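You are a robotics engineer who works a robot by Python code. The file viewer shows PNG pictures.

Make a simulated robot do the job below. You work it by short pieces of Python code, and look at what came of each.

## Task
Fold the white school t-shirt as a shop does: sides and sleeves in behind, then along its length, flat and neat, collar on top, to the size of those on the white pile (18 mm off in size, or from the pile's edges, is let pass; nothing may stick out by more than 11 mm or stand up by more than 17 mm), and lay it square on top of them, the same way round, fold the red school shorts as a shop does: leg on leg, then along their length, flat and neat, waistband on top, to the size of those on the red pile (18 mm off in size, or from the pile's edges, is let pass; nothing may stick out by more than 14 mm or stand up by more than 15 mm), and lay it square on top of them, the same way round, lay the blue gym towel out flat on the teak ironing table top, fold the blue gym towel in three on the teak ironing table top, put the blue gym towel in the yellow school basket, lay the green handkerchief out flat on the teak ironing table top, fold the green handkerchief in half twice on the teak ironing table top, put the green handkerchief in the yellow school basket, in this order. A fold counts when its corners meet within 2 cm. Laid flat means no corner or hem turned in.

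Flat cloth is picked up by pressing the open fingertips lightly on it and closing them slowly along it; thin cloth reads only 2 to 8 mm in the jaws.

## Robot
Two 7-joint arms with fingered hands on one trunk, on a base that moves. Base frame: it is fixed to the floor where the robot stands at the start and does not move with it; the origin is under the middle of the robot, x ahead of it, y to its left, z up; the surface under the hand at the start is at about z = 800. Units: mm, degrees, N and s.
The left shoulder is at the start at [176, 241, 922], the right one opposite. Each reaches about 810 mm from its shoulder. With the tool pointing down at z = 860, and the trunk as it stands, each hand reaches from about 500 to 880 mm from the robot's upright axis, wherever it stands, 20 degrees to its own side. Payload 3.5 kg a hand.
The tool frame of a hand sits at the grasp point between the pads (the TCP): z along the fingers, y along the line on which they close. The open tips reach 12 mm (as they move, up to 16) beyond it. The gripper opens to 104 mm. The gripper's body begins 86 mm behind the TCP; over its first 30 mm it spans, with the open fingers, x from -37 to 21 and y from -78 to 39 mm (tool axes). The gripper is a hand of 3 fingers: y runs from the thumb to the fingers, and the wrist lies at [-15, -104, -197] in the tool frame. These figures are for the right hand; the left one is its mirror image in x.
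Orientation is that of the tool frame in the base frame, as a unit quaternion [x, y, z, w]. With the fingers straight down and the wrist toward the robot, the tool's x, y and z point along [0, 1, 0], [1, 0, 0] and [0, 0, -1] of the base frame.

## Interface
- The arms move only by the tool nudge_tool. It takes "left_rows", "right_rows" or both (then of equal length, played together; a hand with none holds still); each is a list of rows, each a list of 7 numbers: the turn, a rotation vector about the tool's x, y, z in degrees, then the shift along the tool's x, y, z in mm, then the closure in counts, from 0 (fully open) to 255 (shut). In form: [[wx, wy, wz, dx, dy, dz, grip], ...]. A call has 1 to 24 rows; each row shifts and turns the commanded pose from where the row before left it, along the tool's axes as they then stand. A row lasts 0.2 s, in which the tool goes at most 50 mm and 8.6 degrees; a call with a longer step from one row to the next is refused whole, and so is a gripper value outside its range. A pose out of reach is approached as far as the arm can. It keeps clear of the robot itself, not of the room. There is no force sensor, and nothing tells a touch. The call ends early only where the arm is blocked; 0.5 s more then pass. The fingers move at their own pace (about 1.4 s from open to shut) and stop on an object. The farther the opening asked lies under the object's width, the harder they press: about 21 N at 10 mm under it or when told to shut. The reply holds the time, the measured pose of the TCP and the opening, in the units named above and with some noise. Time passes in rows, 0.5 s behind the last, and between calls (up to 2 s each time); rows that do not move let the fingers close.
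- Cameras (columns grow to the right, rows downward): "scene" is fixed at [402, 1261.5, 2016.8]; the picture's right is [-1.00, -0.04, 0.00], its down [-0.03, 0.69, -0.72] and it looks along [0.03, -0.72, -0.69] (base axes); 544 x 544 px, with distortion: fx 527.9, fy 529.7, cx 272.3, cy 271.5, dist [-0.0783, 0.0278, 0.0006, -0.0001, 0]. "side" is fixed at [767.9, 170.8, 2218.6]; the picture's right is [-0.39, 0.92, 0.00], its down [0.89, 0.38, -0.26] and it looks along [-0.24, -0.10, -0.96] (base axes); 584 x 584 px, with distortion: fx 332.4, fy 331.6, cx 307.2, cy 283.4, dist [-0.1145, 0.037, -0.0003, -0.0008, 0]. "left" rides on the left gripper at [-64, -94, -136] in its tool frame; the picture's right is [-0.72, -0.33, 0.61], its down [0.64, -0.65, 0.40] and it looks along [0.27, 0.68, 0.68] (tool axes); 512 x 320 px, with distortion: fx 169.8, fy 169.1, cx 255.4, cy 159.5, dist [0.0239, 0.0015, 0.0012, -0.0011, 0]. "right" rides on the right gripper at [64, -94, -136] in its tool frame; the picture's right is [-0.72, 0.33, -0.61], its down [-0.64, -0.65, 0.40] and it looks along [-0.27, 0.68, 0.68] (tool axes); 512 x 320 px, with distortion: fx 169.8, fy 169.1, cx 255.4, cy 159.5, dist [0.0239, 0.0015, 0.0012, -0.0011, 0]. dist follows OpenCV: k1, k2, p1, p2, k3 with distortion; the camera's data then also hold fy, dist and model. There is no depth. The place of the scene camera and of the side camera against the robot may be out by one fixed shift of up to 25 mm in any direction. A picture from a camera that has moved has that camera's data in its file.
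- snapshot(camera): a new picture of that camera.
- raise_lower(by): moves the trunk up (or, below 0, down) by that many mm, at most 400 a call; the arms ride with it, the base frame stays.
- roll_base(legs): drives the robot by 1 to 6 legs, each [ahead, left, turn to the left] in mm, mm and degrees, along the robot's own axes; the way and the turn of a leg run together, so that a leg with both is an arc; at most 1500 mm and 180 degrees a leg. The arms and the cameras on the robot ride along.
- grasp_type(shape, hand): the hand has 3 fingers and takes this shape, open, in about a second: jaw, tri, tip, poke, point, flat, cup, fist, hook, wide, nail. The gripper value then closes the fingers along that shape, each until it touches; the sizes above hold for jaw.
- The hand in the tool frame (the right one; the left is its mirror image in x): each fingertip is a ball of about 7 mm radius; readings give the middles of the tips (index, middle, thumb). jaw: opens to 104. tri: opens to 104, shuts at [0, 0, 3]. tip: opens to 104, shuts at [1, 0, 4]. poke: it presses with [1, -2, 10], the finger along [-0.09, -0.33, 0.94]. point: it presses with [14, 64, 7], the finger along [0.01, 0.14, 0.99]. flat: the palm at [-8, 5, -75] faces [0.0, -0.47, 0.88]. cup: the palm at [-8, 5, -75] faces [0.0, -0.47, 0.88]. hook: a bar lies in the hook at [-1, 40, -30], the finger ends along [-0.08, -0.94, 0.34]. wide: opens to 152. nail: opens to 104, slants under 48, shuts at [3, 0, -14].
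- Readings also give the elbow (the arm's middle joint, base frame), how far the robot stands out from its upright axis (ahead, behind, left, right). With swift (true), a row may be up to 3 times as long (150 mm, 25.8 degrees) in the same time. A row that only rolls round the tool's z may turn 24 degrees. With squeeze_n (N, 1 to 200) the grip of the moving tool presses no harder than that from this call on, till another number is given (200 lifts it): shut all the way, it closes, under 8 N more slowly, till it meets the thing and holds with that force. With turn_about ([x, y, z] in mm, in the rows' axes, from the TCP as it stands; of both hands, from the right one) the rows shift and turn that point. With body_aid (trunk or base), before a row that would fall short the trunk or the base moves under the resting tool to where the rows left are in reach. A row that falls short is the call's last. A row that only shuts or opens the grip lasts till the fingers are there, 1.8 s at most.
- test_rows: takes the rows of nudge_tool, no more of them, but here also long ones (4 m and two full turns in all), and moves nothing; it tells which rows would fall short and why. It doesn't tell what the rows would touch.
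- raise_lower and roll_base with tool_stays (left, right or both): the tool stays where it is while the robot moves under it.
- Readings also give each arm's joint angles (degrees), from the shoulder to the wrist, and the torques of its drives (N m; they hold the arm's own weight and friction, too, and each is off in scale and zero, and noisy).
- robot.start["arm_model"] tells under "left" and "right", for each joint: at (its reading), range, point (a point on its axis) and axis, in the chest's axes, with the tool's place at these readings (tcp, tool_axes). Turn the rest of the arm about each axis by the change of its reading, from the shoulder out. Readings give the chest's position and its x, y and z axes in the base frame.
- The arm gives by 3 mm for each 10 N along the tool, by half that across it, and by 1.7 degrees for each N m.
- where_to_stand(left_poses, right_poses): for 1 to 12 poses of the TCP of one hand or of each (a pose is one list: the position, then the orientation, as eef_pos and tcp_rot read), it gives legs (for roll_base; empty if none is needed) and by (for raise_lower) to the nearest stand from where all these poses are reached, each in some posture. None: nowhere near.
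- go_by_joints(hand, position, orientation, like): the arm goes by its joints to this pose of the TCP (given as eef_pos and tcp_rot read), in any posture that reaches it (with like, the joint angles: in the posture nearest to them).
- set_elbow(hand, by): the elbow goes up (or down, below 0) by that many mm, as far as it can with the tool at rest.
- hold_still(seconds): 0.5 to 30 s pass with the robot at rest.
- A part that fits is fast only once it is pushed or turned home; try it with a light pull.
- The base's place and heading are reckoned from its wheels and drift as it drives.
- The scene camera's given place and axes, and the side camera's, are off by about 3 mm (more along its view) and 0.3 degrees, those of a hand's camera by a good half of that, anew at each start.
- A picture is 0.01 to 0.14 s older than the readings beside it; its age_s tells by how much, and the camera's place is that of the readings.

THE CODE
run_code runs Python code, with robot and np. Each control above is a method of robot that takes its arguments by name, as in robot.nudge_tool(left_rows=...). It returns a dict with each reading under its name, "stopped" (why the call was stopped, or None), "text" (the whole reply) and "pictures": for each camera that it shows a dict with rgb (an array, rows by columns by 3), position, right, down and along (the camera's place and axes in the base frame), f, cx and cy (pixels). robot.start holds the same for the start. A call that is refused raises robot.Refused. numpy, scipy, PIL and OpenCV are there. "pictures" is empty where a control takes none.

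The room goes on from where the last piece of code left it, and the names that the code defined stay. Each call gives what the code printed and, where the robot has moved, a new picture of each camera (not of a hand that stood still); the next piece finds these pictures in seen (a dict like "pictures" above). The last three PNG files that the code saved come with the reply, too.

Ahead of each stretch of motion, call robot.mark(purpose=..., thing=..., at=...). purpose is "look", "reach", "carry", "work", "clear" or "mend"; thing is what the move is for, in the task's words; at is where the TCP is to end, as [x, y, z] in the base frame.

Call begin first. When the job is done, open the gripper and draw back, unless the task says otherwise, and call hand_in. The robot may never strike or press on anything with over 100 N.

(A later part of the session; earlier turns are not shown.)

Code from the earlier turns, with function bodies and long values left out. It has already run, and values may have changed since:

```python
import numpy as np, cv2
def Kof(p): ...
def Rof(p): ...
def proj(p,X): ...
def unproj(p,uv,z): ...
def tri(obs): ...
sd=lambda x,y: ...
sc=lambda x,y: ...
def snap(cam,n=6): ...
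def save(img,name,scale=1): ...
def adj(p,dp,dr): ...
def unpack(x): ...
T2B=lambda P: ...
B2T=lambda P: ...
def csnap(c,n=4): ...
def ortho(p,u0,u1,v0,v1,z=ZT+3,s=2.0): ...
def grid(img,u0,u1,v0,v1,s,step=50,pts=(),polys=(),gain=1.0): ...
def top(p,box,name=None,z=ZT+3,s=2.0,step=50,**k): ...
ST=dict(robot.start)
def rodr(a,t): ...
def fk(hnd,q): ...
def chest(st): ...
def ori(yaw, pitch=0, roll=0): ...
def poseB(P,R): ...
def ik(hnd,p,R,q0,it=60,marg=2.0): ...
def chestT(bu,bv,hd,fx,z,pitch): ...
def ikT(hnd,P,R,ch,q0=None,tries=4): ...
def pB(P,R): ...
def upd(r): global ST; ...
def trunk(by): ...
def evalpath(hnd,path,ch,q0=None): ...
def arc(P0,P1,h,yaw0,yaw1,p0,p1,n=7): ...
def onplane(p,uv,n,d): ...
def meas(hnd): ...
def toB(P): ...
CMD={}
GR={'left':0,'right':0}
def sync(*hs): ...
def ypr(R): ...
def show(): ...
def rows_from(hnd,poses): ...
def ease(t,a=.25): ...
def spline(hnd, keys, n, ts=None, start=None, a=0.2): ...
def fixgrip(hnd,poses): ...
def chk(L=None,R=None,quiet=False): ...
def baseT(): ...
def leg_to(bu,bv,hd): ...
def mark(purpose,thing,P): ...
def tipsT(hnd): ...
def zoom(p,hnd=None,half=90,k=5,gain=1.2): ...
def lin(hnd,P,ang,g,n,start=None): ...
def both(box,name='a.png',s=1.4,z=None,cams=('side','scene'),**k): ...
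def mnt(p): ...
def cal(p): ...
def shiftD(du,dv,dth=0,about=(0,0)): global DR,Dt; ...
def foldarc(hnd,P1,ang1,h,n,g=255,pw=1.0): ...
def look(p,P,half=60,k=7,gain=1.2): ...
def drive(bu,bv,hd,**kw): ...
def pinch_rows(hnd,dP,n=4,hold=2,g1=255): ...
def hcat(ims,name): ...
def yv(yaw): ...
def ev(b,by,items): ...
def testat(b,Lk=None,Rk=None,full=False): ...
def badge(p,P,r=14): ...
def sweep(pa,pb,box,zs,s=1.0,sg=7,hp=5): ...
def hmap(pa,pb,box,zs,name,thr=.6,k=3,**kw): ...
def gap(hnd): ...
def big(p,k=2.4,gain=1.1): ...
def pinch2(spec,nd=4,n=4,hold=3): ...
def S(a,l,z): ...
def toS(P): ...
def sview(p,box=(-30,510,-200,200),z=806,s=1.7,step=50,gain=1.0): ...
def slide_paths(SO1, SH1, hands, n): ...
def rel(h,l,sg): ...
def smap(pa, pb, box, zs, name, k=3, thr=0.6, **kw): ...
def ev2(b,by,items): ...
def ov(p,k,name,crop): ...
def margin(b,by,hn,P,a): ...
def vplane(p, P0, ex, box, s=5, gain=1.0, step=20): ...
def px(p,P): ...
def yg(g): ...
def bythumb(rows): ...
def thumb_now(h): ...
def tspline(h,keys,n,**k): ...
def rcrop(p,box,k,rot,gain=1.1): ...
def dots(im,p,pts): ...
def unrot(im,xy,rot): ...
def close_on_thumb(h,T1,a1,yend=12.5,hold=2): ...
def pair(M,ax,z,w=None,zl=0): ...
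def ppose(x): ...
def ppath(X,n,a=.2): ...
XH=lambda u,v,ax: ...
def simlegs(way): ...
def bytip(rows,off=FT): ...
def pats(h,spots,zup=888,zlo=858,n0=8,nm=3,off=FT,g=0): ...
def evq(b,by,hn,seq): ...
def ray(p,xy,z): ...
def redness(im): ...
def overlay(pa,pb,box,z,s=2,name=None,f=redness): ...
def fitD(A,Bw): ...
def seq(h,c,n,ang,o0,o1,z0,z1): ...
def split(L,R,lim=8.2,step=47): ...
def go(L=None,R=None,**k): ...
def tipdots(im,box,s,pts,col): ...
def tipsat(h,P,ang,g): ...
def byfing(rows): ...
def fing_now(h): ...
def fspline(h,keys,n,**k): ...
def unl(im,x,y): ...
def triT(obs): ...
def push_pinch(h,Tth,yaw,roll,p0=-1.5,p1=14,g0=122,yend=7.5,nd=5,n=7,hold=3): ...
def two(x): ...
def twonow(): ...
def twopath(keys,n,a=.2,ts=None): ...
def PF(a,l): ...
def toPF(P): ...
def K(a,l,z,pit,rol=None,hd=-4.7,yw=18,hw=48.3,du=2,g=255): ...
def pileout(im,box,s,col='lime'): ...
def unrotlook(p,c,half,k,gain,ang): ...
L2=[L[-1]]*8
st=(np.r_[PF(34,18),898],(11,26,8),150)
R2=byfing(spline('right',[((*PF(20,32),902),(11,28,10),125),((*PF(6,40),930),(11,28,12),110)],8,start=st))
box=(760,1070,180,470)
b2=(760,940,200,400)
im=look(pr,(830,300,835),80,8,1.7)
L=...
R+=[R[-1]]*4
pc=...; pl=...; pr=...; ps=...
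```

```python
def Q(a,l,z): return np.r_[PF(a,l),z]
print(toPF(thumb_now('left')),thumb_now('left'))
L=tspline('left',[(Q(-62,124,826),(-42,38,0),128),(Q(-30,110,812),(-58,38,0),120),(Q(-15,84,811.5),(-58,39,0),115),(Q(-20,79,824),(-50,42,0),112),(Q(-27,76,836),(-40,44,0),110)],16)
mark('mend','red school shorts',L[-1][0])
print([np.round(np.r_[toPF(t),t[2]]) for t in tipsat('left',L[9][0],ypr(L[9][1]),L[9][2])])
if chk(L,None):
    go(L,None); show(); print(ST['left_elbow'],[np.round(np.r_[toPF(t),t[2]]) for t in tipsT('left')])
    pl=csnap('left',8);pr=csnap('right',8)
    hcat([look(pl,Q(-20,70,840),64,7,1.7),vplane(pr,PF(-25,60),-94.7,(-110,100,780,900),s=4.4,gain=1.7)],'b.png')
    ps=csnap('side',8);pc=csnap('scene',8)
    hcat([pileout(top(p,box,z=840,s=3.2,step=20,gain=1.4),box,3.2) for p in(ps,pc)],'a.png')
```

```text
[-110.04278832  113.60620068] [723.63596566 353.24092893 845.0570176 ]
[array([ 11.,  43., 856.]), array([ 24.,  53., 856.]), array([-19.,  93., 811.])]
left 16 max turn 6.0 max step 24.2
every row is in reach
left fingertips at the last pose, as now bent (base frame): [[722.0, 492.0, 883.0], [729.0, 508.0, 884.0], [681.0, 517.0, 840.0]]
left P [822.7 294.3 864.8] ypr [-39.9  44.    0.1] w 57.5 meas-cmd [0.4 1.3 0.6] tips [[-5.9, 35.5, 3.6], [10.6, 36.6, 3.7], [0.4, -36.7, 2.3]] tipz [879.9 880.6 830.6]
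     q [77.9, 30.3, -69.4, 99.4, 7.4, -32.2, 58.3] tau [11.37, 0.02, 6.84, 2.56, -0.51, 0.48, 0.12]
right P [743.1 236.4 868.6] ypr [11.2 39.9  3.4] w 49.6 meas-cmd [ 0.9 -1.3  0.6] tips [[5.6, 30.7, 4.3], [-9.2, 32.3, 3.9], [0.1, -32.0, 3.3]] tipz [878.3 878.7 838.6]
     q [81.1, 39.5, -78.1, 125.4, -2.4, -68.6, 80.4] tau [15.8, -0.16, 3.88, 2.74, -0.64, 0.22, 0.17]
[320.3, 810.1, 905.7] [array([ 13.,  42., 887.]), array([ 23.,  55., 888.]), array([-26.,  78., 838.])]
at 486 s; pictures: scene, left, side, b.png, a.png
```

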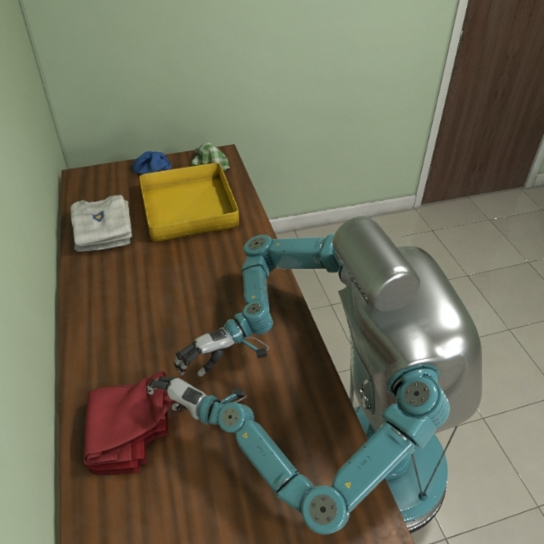

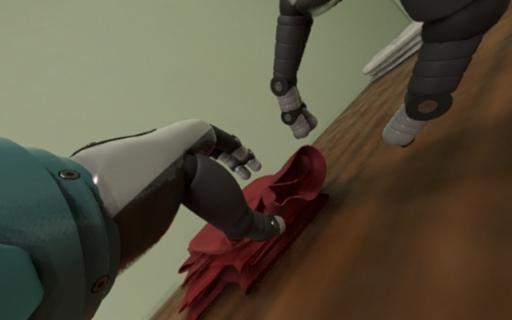

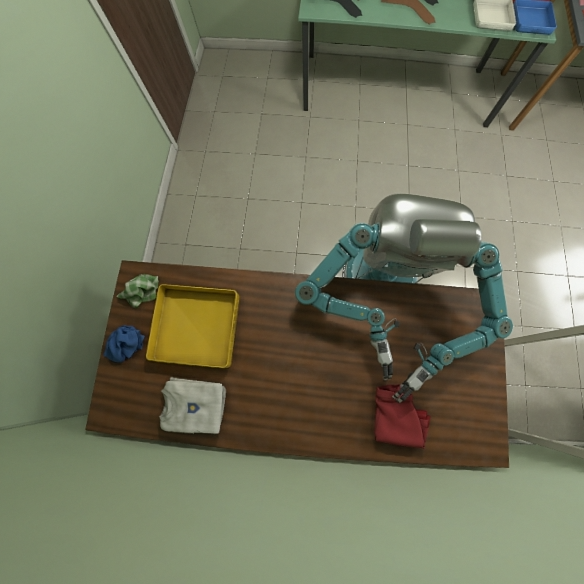

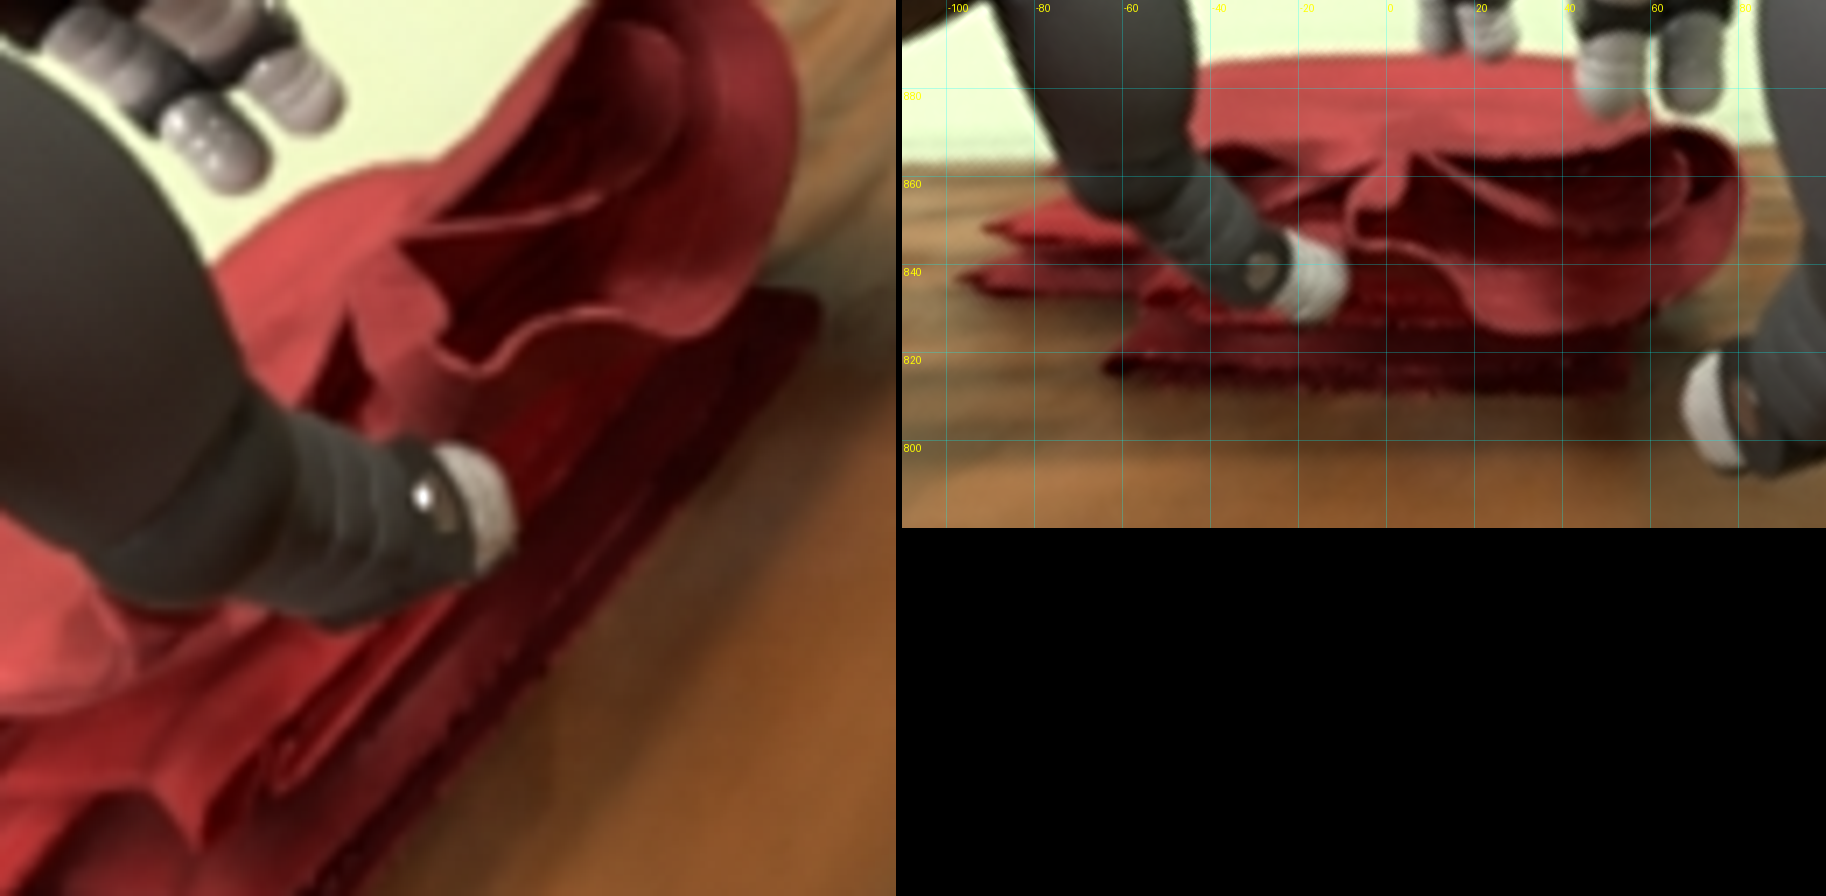

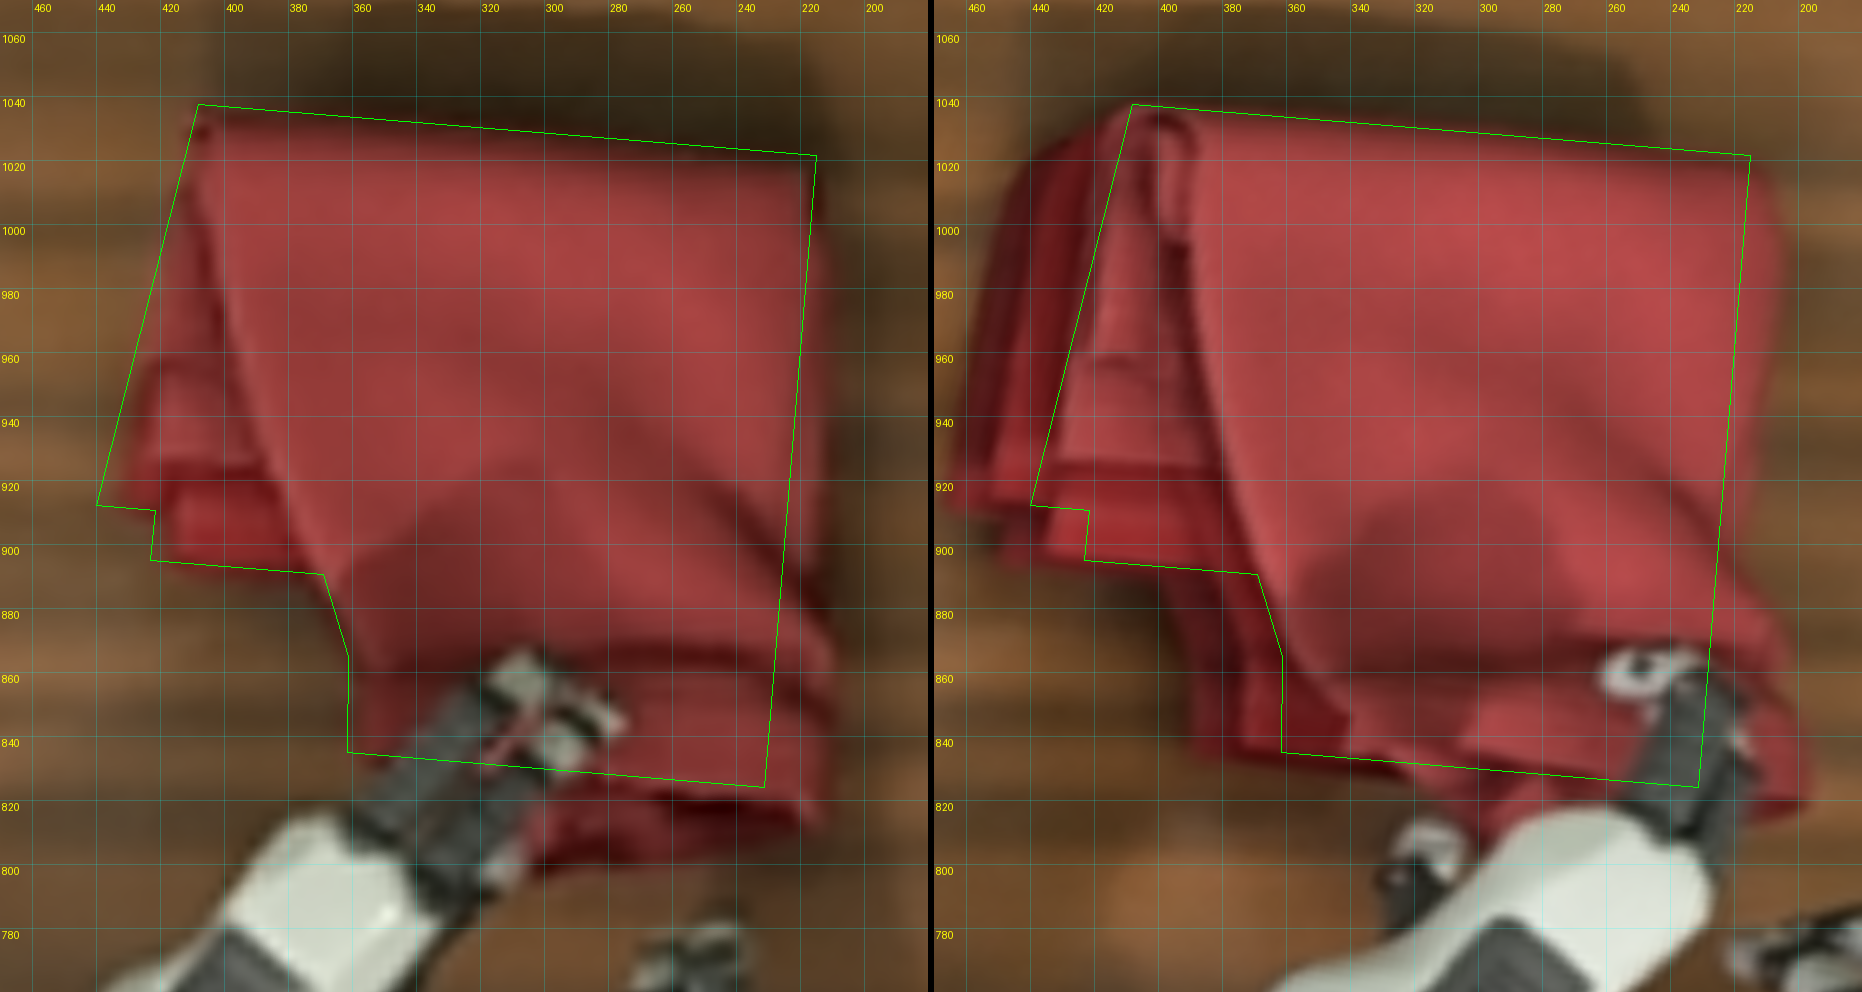

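```python
c=Q(-22,55,848)
i1=look(pl,c,60,8,1.9); i2=look(pr,c,40,12,1.9); T=tipsT('left')
dots(i1,pl,[(t,'lime') for t in T]); dots(i2,pr,[(t,'lime') for t in T]); hcat([i1,i2],'a.png'); print(i1.info['map'],i2.info['map'],np.round(toPF(B2T(pl['position']))),B2T(pl['position'])[2],np.round(toPF(B2T(pr['position']))),B2T(pr['position'])[2])
hcat([look(ps,c,20,24,1.7),look(pc,c,30,16,1.7)],'b.png')
```

```text
(222, 138, 8) (172, 126, 12) [-175.  103.] 894.1269999999998 [-250.   13.] 916.7114399999998
at 486 s; pictures: a.png, b.png
```

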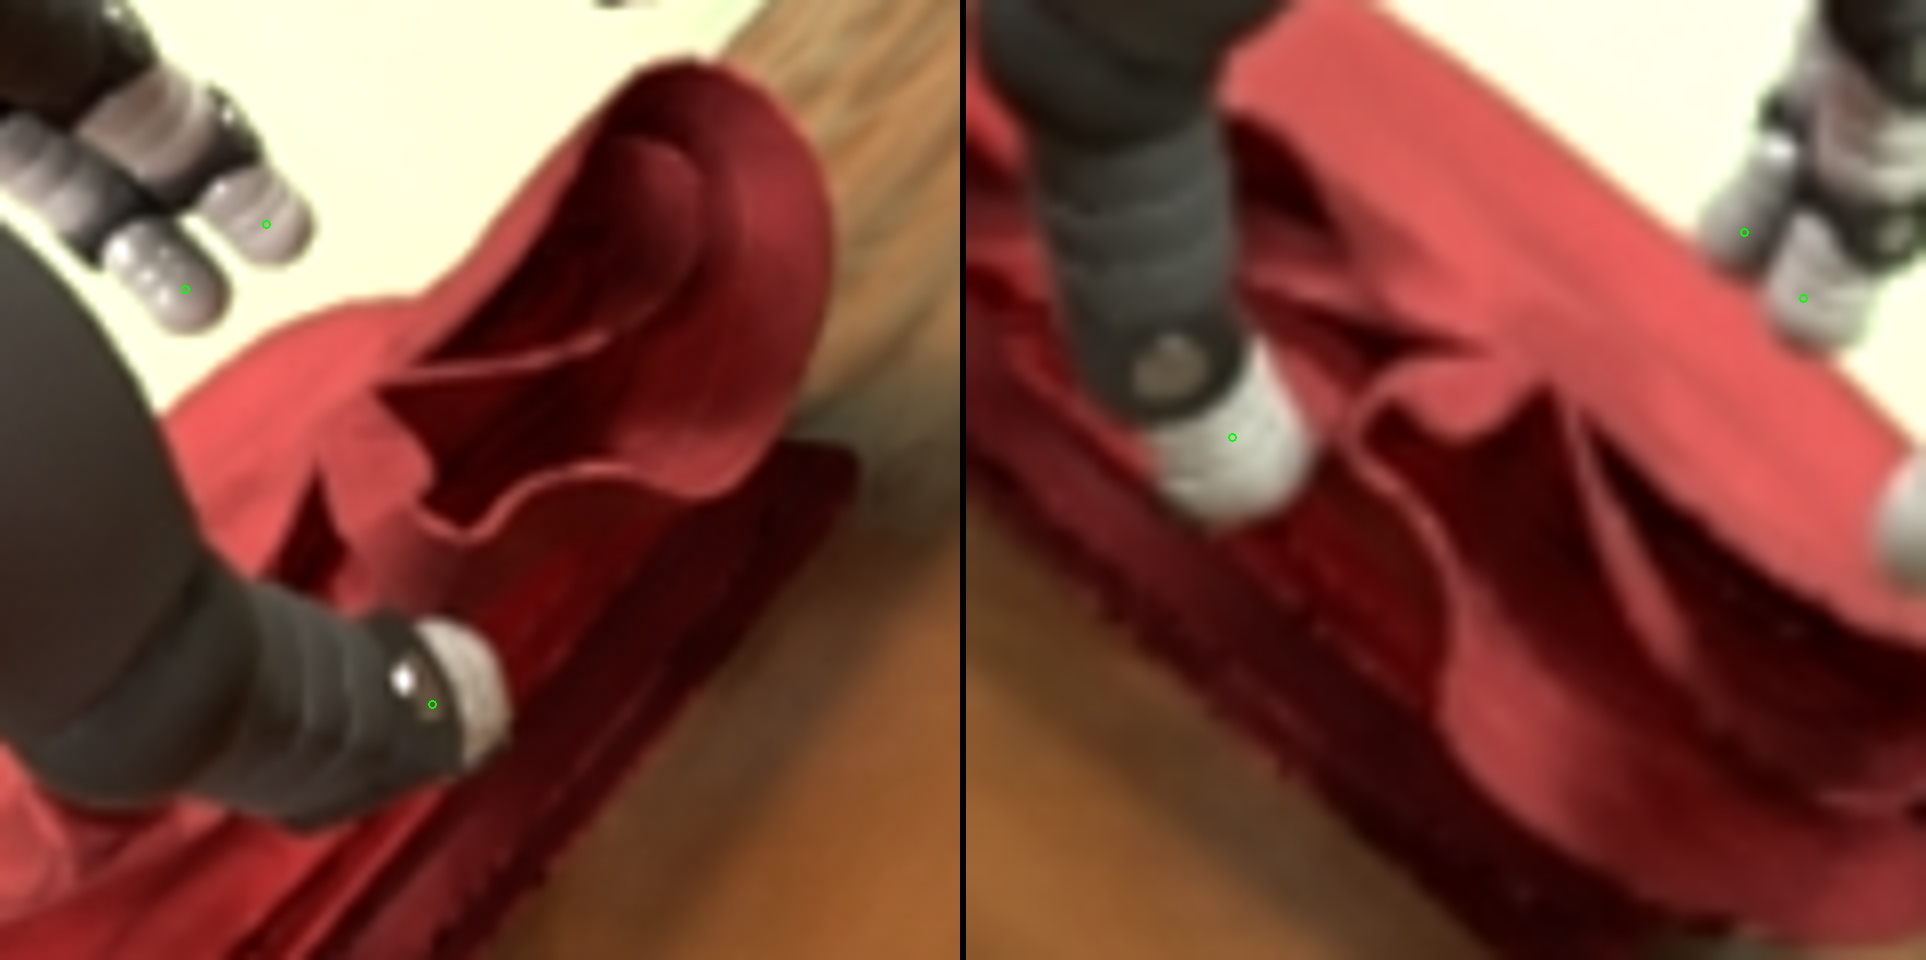

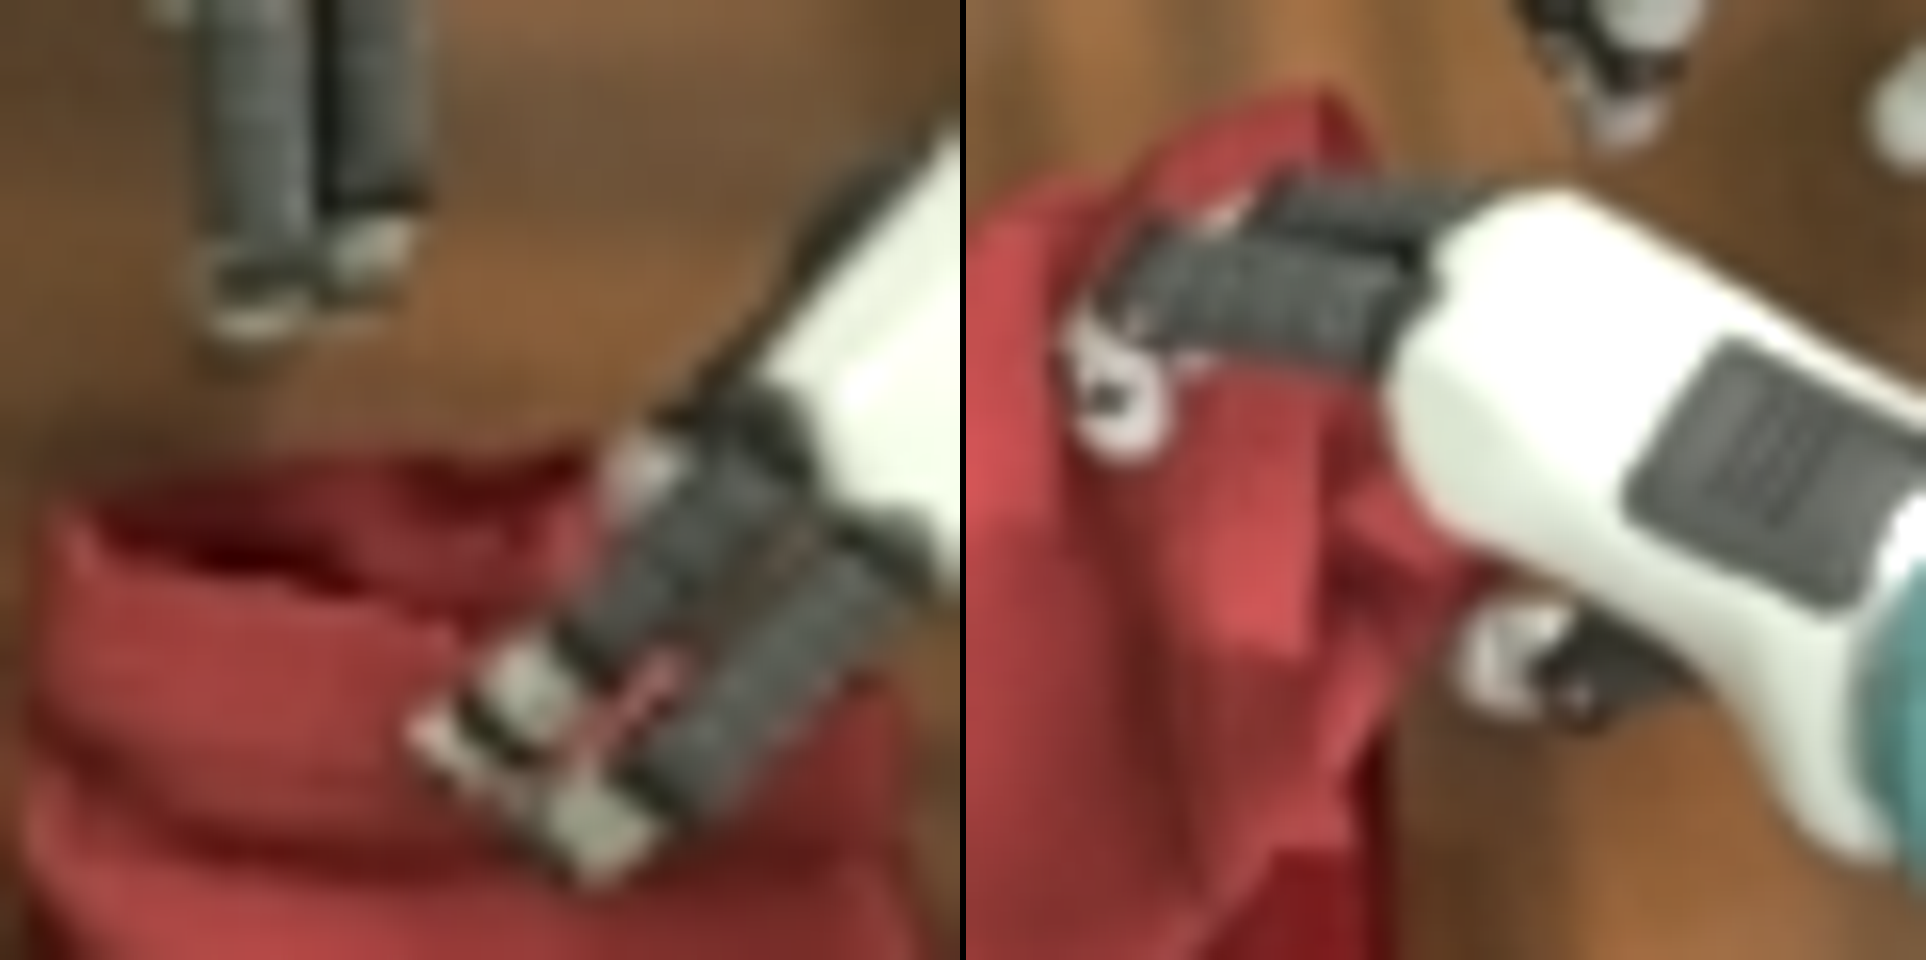

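```python
def tq(a,b,i1=None,i2=None):
    X,res=triT([(pl,unl(i1,*a)),(pr,unl(i2,b[0]-966,b[1]))]); return np.round(np.r_[toPF(X),X[2]],1),res
for nm,a,b in[('thumb',(432,704),(1232,437)),('corner low',(465,538),(1352,450)),('corner up',(418,500),(1390,392)),('dip',(432,470),(1465,435)),('peak',(378,388),(1545,375)),('arch',(575,470),(1445,550)),('low l1',(710,490),(1470,790)),('l2',(600,340),(1670,670)),('crease top',(690,60),(1990,700))]:
    print(nm,tq(a,b,i1,i2))
```

```text
thumb (array([-26.5,  77.7, 837.7]), [0.0, 0.0])
corner low (array([-34. ,  64.3, 848.6]), [0.9, 0.9])
corner up (array([-33.4,  65.3, 855.5]), [0.3, 0.3])
dip (array([-21.3,  58.3, 853.7]), [0.1, 0.1])
peak (array([-19.3,  55.9, 864.6]), [0.1, 0.1])
arch (array([-33.6,  49.7, 845.5]), [0.2, 0.2])
low l1 (array([-18.4,  31.9, 822.9]), [2.4, 2.4])
l2 (array([ -5.8,  23.5, 844. ]), [0.9, 0.9])
crease top (array([-19.1,  -7.7, 867.1]), [1.5, 1.5])
at 486 s; pictures: none, as the robot has not moved
```

```python
L=tspline('left',[(Q(-30,75,830),(-36,47,0),130),(Q(-27,62,829),(-30,50,0),170),(Q(-27,60,836),(-28,52,0),200)],7)
L+=bythumb([(Q(-28,60,839),ori(-28,52,0),g) for g in(225,245)])
Pf=Q(-28,60,841)-ori(-28,52,0)@np.array([0,-6,2.]); L+=[(Pf,ori(-28,52,0),255)]*3
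mark('mend','red school shorts',L[-1][0])
if chk(L,None):
    go(L,None); show(); print(gap('left'),ST['left_elbow'],[np.round(np.r_[toPF(t),t[2]]) for t in tipsT('left')])
    pl=csnap('left',8);pr=csnap('right',8)
    hcat([look(pl,c,60,8,1.9),look(pr,c,48,10,1.9)],'b.png')
```

```text
left 12 max turn 2.6 max step 5.4
every row is in reach
left fingertips at the last pose, as now bent (base frame): [[706.0, 491.0, 873.0], [710.0, 507.0, 874.0], [663.0, 506.0, 816.0]]
STOPPED: stopped in row 6 (left hand): the arm was blocked; the commanded pose is now the measured one
time_s: 487.0
left_eef_pos: [695.8, 509.1, 856.8]
left_tcp_rot: [0.734, 0.539, 0.249, 0.33]
left_width: 32.0
left_shape: jaw
left_fingertips: [[-6.4, 21.0, 4.6], [11.2, 21.9, 4.4], [-0.4, -25.3, 3.2]]
left_joint angles: [67.3, 26.5, -62.3, 102.7, -9.6, -38.8, 62.6]
left_joint torques: [9.94, 1.11, 5.98, 3.82, -0.52, 0.32, 0.02]
left_elbow: [306.8, 789.6, 860.3]
right_eef_pos: [641.5, 432.2, 868.3]
right_tcp_rot: [0.499, 0.796, 0.306, 0.155]
right_width: 49.6
right_shape: jaw
right_fingertips: [[5.6, 30.7, 4.3], [-9.2, 32.3, 3.9], [0.1, -32.0, 3.3]]
right_joint angles: [81.1, 39.5, -78.1, 125.3, -2.4, -68.6, 80.4]
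right_joint torques: [16.17, 0.15, 4.0, 3.03, -0.59, 0.11, 0.13]
right_elbow: [458.9, 42.1, 924.5]
left joints allow a turn about the tool's z of: [320.0, -170.0]
trunk travel left (down, up): [-133.0, 621.0]
robot x, y, heading: [33.3, 376.3, 11.4]
stands out: [714.0, 240.0, 422.0, 477.0]
chest position: [135.8, 395.6, 1038.7]
chest axes: [[0.9355, 0.1887, -0.2986], [-0.1975, 0.9803, 0.0008], [0.2929, 0.0582, 0.9544]]
stopped in row 6 (left hand): the arm was blocked; the commanded pose is now the measured one
Traceback (most recent call last):
  File "code239", line 6, in <module>
    go(L,None); show(); print(gap('left'),ST['left_elbow'],[np.round(np.r_[toPF(t),t[2]]) for t in tipsT('left')])
    ~~^^^^^^^^
  File "code182", line 16, in go
    def go(L=None,R=None,**k): return _go(*split(L,R),**k)
                                      ~~~^^^^^^^^^^^^^^^^^
  File "code13", line 58, in go
    if r.get('stopped'): print(r['text']); raise RuntimeError('stopped')
                                           ^^^^^^^^^^^^^^^^^^^^^^^^^^^^^
RuntimeError: stopped
at 487 s; pictures: scene, left, side
```

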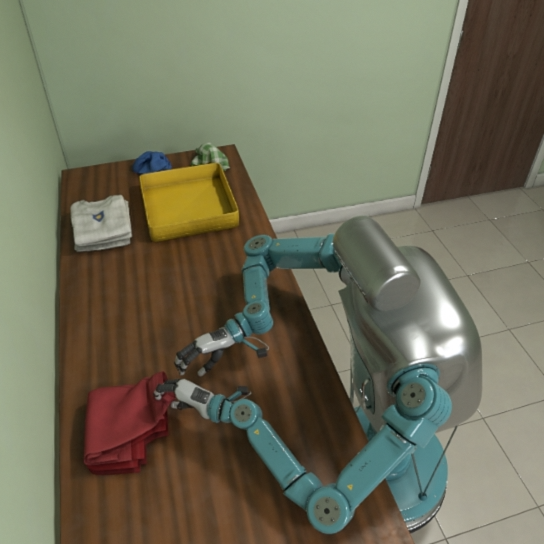

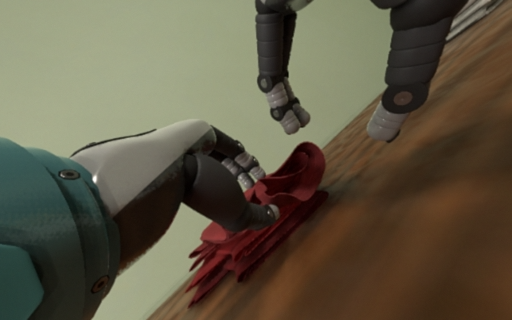

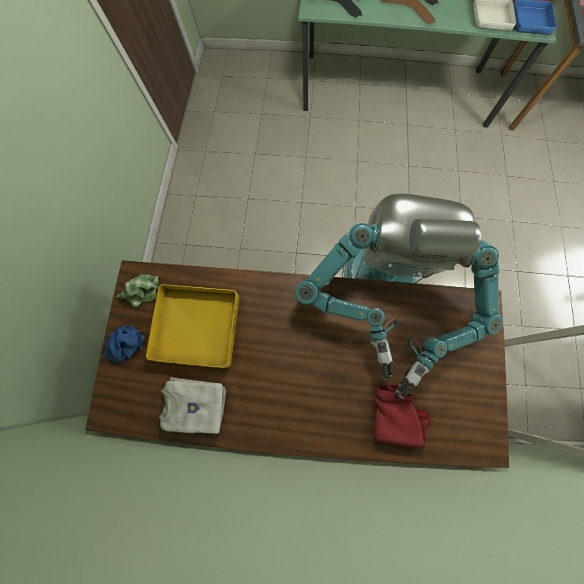

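```python
sync('left'); GR['left']=175
mark('mend','red school shorts',CMD['left'][0])
upd(robot.set_elbow(hand='left',by=90)); sync('left'); show(); print(ST['left_elbow'],[np.round(np.r_[toPF(t),t[2]]) for t in tipsT('left')])
pl=csnap('left',8);pr=csnap('right',8)
i1=look(pl,c,60,8,1.9); i2=look(pr,c,40,12,1.9); T=tipsT('left')
dots(i1,pl,[(t,'lime') for t in T]); dots(i2,pr,[(t,'lime') for t in T]); hcat([i1,i2],'a.png')
```

```text
left P [817.6 296.2 857.9] ypr [-32.7  48.9   0.5] w 19.0 meas-cmd [0. 0. 0.] tips [[-5.9, 13.6, 3.4], [10.2, 15.6, 4.0], [1.0, -16.5, 3.0]] tipz [858.9 860.1 836.5]
     q [90.3, 31.1, -92.1, 102.5, -18.4, -44.3, 95.8] tau [12.12, 0.79, 6.54, 1.4, -0.63, -0.16, 0.0]
right P [743.8 235.1 868. ] ypr [11.2 39.9  3.4] w 49.6 meas-cmd [ 1.5 -2.7 -0. ] tips [[5.6, 30.7, 4.3], [-9.2, 32.3, 3.9], [0.1, -32.0, 3.3]] tipz [877.7 878.1 838. ]
     q [81.0, 39.5, -78.2, 125.3, -2.4, -68.6, 80.4] tau [16.24, 0.19, 3.99, 3.04, -0.59, 0.14, 0.15]
[337.3, 815.2, 952.3] [array([ -4.,  54., 866.]), array([  5.,  67., 867.]), array([-19.,  69., 844.])]
at 488 s; pictures: scene, left, side, a.png
```

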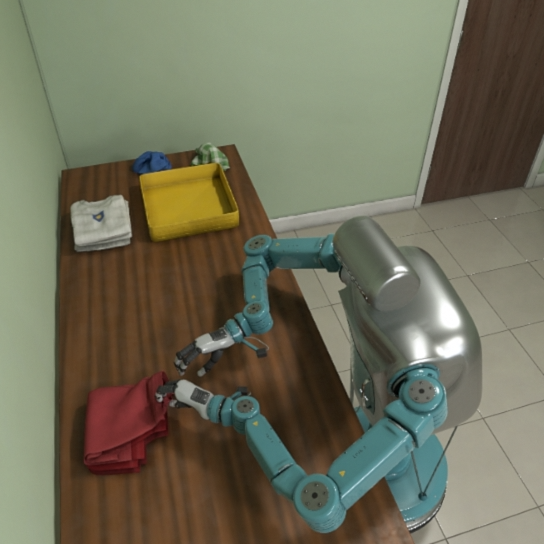

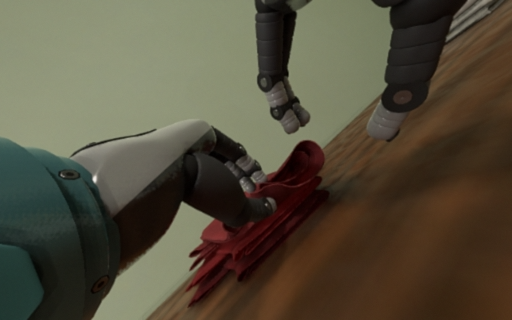

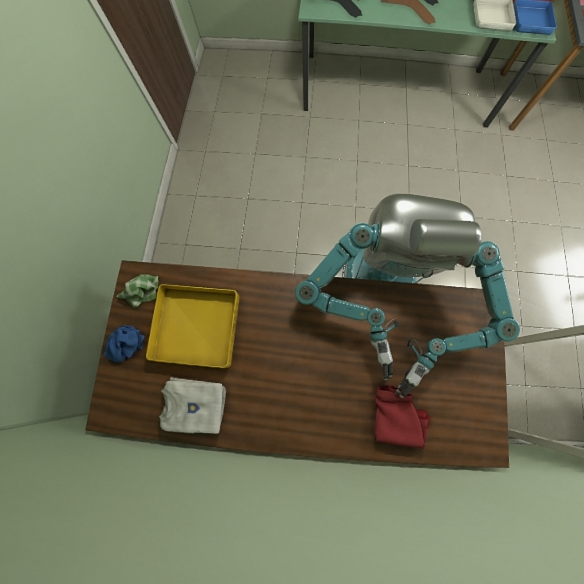

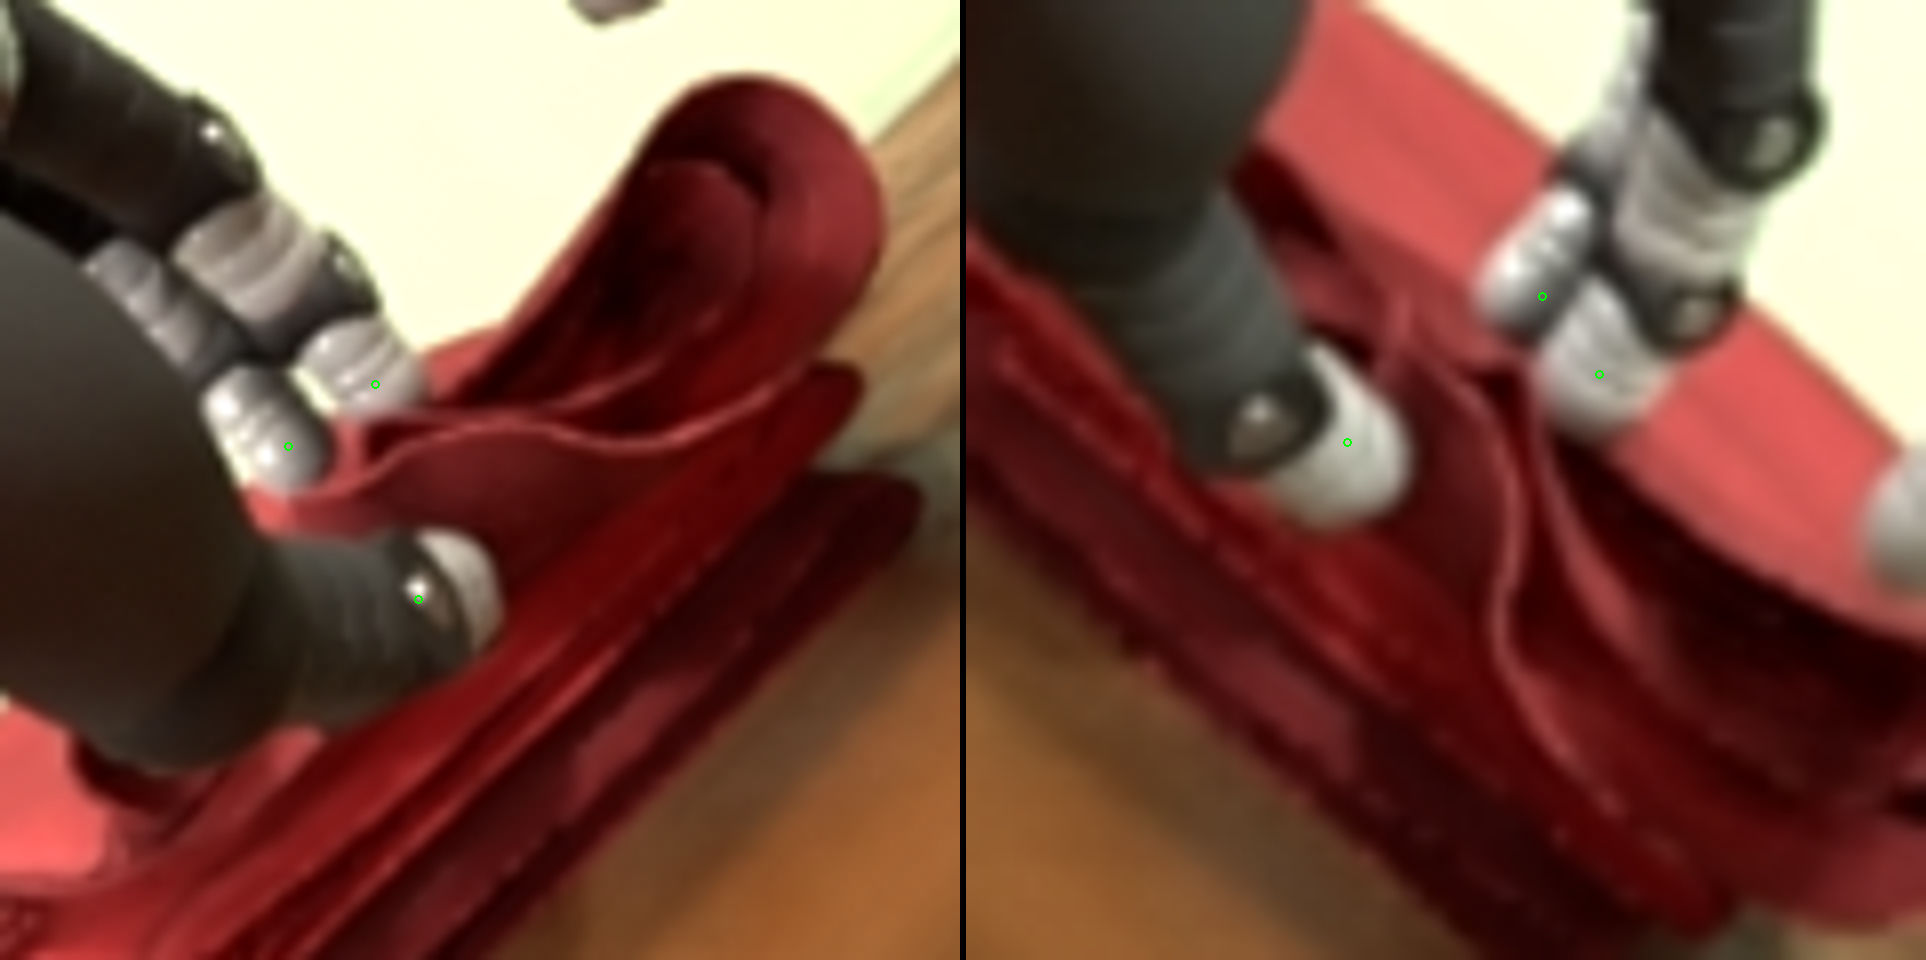

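```python
GR['left']=205
P0,R0=CMD['left']; d=np.r_[-8*yv(-4.7)[:2]-1*yv(85.3)[:2],0]
L=[(P0+d*.4+[0,0,3],R0,205),(P0+d*.9+[0,0,3],R0,220),(P0+d*1.2+[0,0,0],R0,240),(P0+d*1.3+[0,0,-2],R0,255),(P0+d*1.3+[0,0,-2],R0,255),(P0+d*1.3+[0,0,-2],R0,255)]
mark('mend','red school shorts',L[-1][0])
go(L,None); show(); print(gap('left'),ST['left_elbow'],[np.round(np.r_[toPF(t),t[2]]) for t in tipsT('left')])
pl=csnap('left',8);pr=csnap('right',8)
i1=look(pl,c,60,8,1.9); i2=look(pr,c,40,12,1.9); hcat([i1,i2],'a.png')
```

```text
left P [807.  295.6 855.5] ypr [-32.9  48.7   0.6] w 5.9 meas-cmd [-0.1 -0.1 -0.4] tips [[-6.8, 8.6, 3.4], [11.4, 5.6, 1.6], [-0.1, -5.0, 0.5]] tipz [852.6 851.8 844.4]
     q [89.5, 31.6, -91.9, 104.8, -18.5, -46.0, 94.9] tau [11.71, 0.07, 6.84, 1.5, -0.72, -0.04, 0.14]
right P [743.8 235.1 868.3] ypr [11.2 39.9  3.4] w 49.6 meas-cmd [ 1.5 -2.7  0.3] tips [[5.6, 30.7, 4.3], [-9.2, 32.3, 3.9], [0.1, -32.0, 3.3]] tipz [878.  878.4 838.3]
     q [81.1, 39.5, -78.2, 125.3, -2.4, -68.6, 80.4] tau [15.4, 0.12, 3.8, 2.6, -0.65, 0.23, 0.19]
13.6 [333.6, 818.0, 945.9] [array([-18.,  53., 860.]), array([-13.,  71., 859.]), array([-25.,  64., 851.])]
at 490 s; pictures: scene, left, side, a.png
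```

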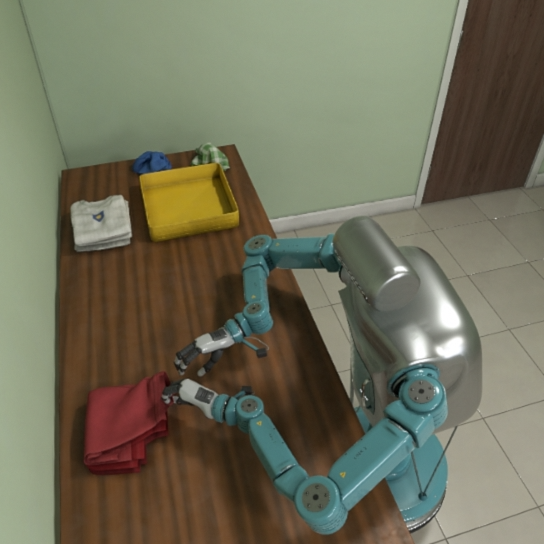

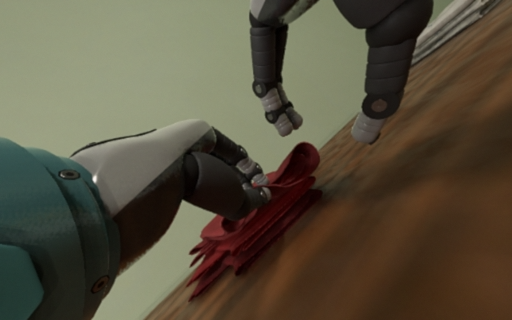

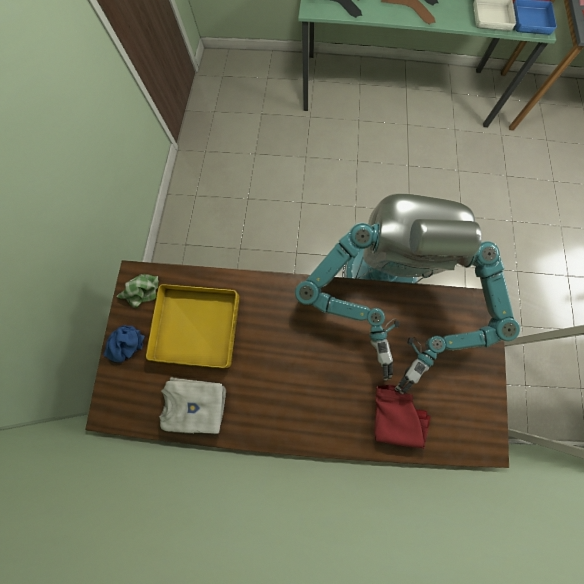

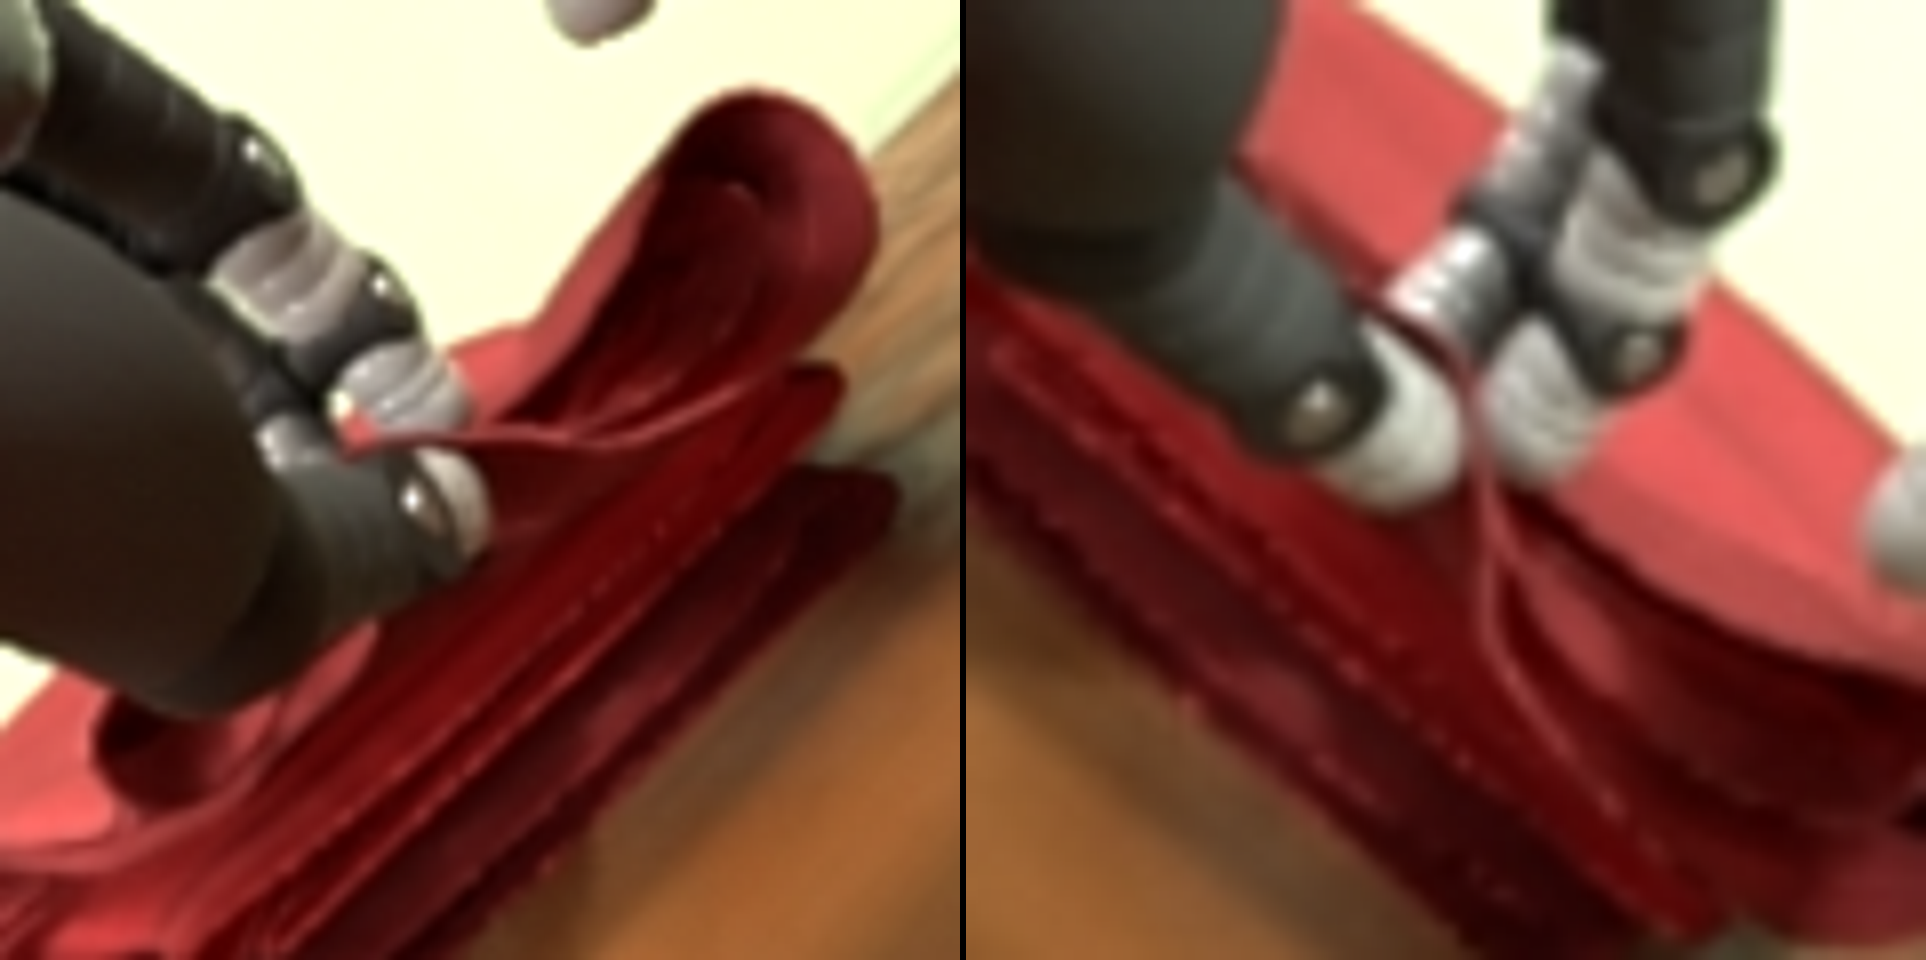

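```python
L=spline('left',[(Q(-20,84,853),(-26,48,0),255),(Q(-10,104,847),(-20,48,0),255)],7)
mark('mend','red school shorts',L[-1][0])
if chk(L,None):
    go(L,None); show(); print(gap('left'),ST['left_elbow'],[np.round(np.r_[toPF(t),t[2]]) for t in tipsT('left')])
    pl=csnap('left',8);pr=csnap('right',8)
    hcat([vplane(p,PF(-10,60),-94.7,(-110,100,790,900),s=4.4,gain=1.7) for p in(pl,pr)],'b.png')
    ps=csnap('side',8);pc=csnap('scene',8)
    hcat([pileout(top(p,box,z=845,s=3.2,step=20,gain=1.4),box,3.2) for p in(ps,pc)],'a.png')
```

```text
left 7 max turn 2.3 max step 8.8
every row is in reach
left fingertips at the last pose, as now bent (base frame): [[698.0, 543.0, 851.0], [697.0, 560.0, 849.0], [688.0, 548.0, 842.0]]
left P [822.3 336.6 847.7] ypr [-20.   48.1   0.1] w 2.7 meas-cmd [-0.3  1.1  0.7] tips [[-7.0, 8.2, 4.9], [10.8, 5.1, 1.5], [-1.2, -4.7, 1.7]] tipz [843.5 843.5 836.1]
     q [87.9, 31.8, -91.3, 106.2, -17.3, -59.7, 94.5] tau [10.7, 0.6, 6.51, 0.95, -0.6, -0.3, 0.01]
right P [743.7 235.1 868.5] ypr [11.2 39.9  3.4] w 49.6 meas-cmd [ 1.4 -2.6  0.5] tips [[5.6, 30.7, 4.3], [-9.2, 32.3, 3.9], [0.1, -32.0, 3.3]] tipz [878.2 878.6 838.5]
     q [81.2, 39.5, -78.1, 125.4, -2.3, -68.7, 80.4] tau [15.2, 0.19, 3.8, 2.54, -0.66, 0.23, 0.19]
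12.899999999999999 [328.4, 816.4, 941.8] [array([ -3.,  96., 851.]), array([ -3., 114., 851.]), array([-13., 104., 843.])]
at 492 s; pictures: scene, left, side, b.png, a.png
```

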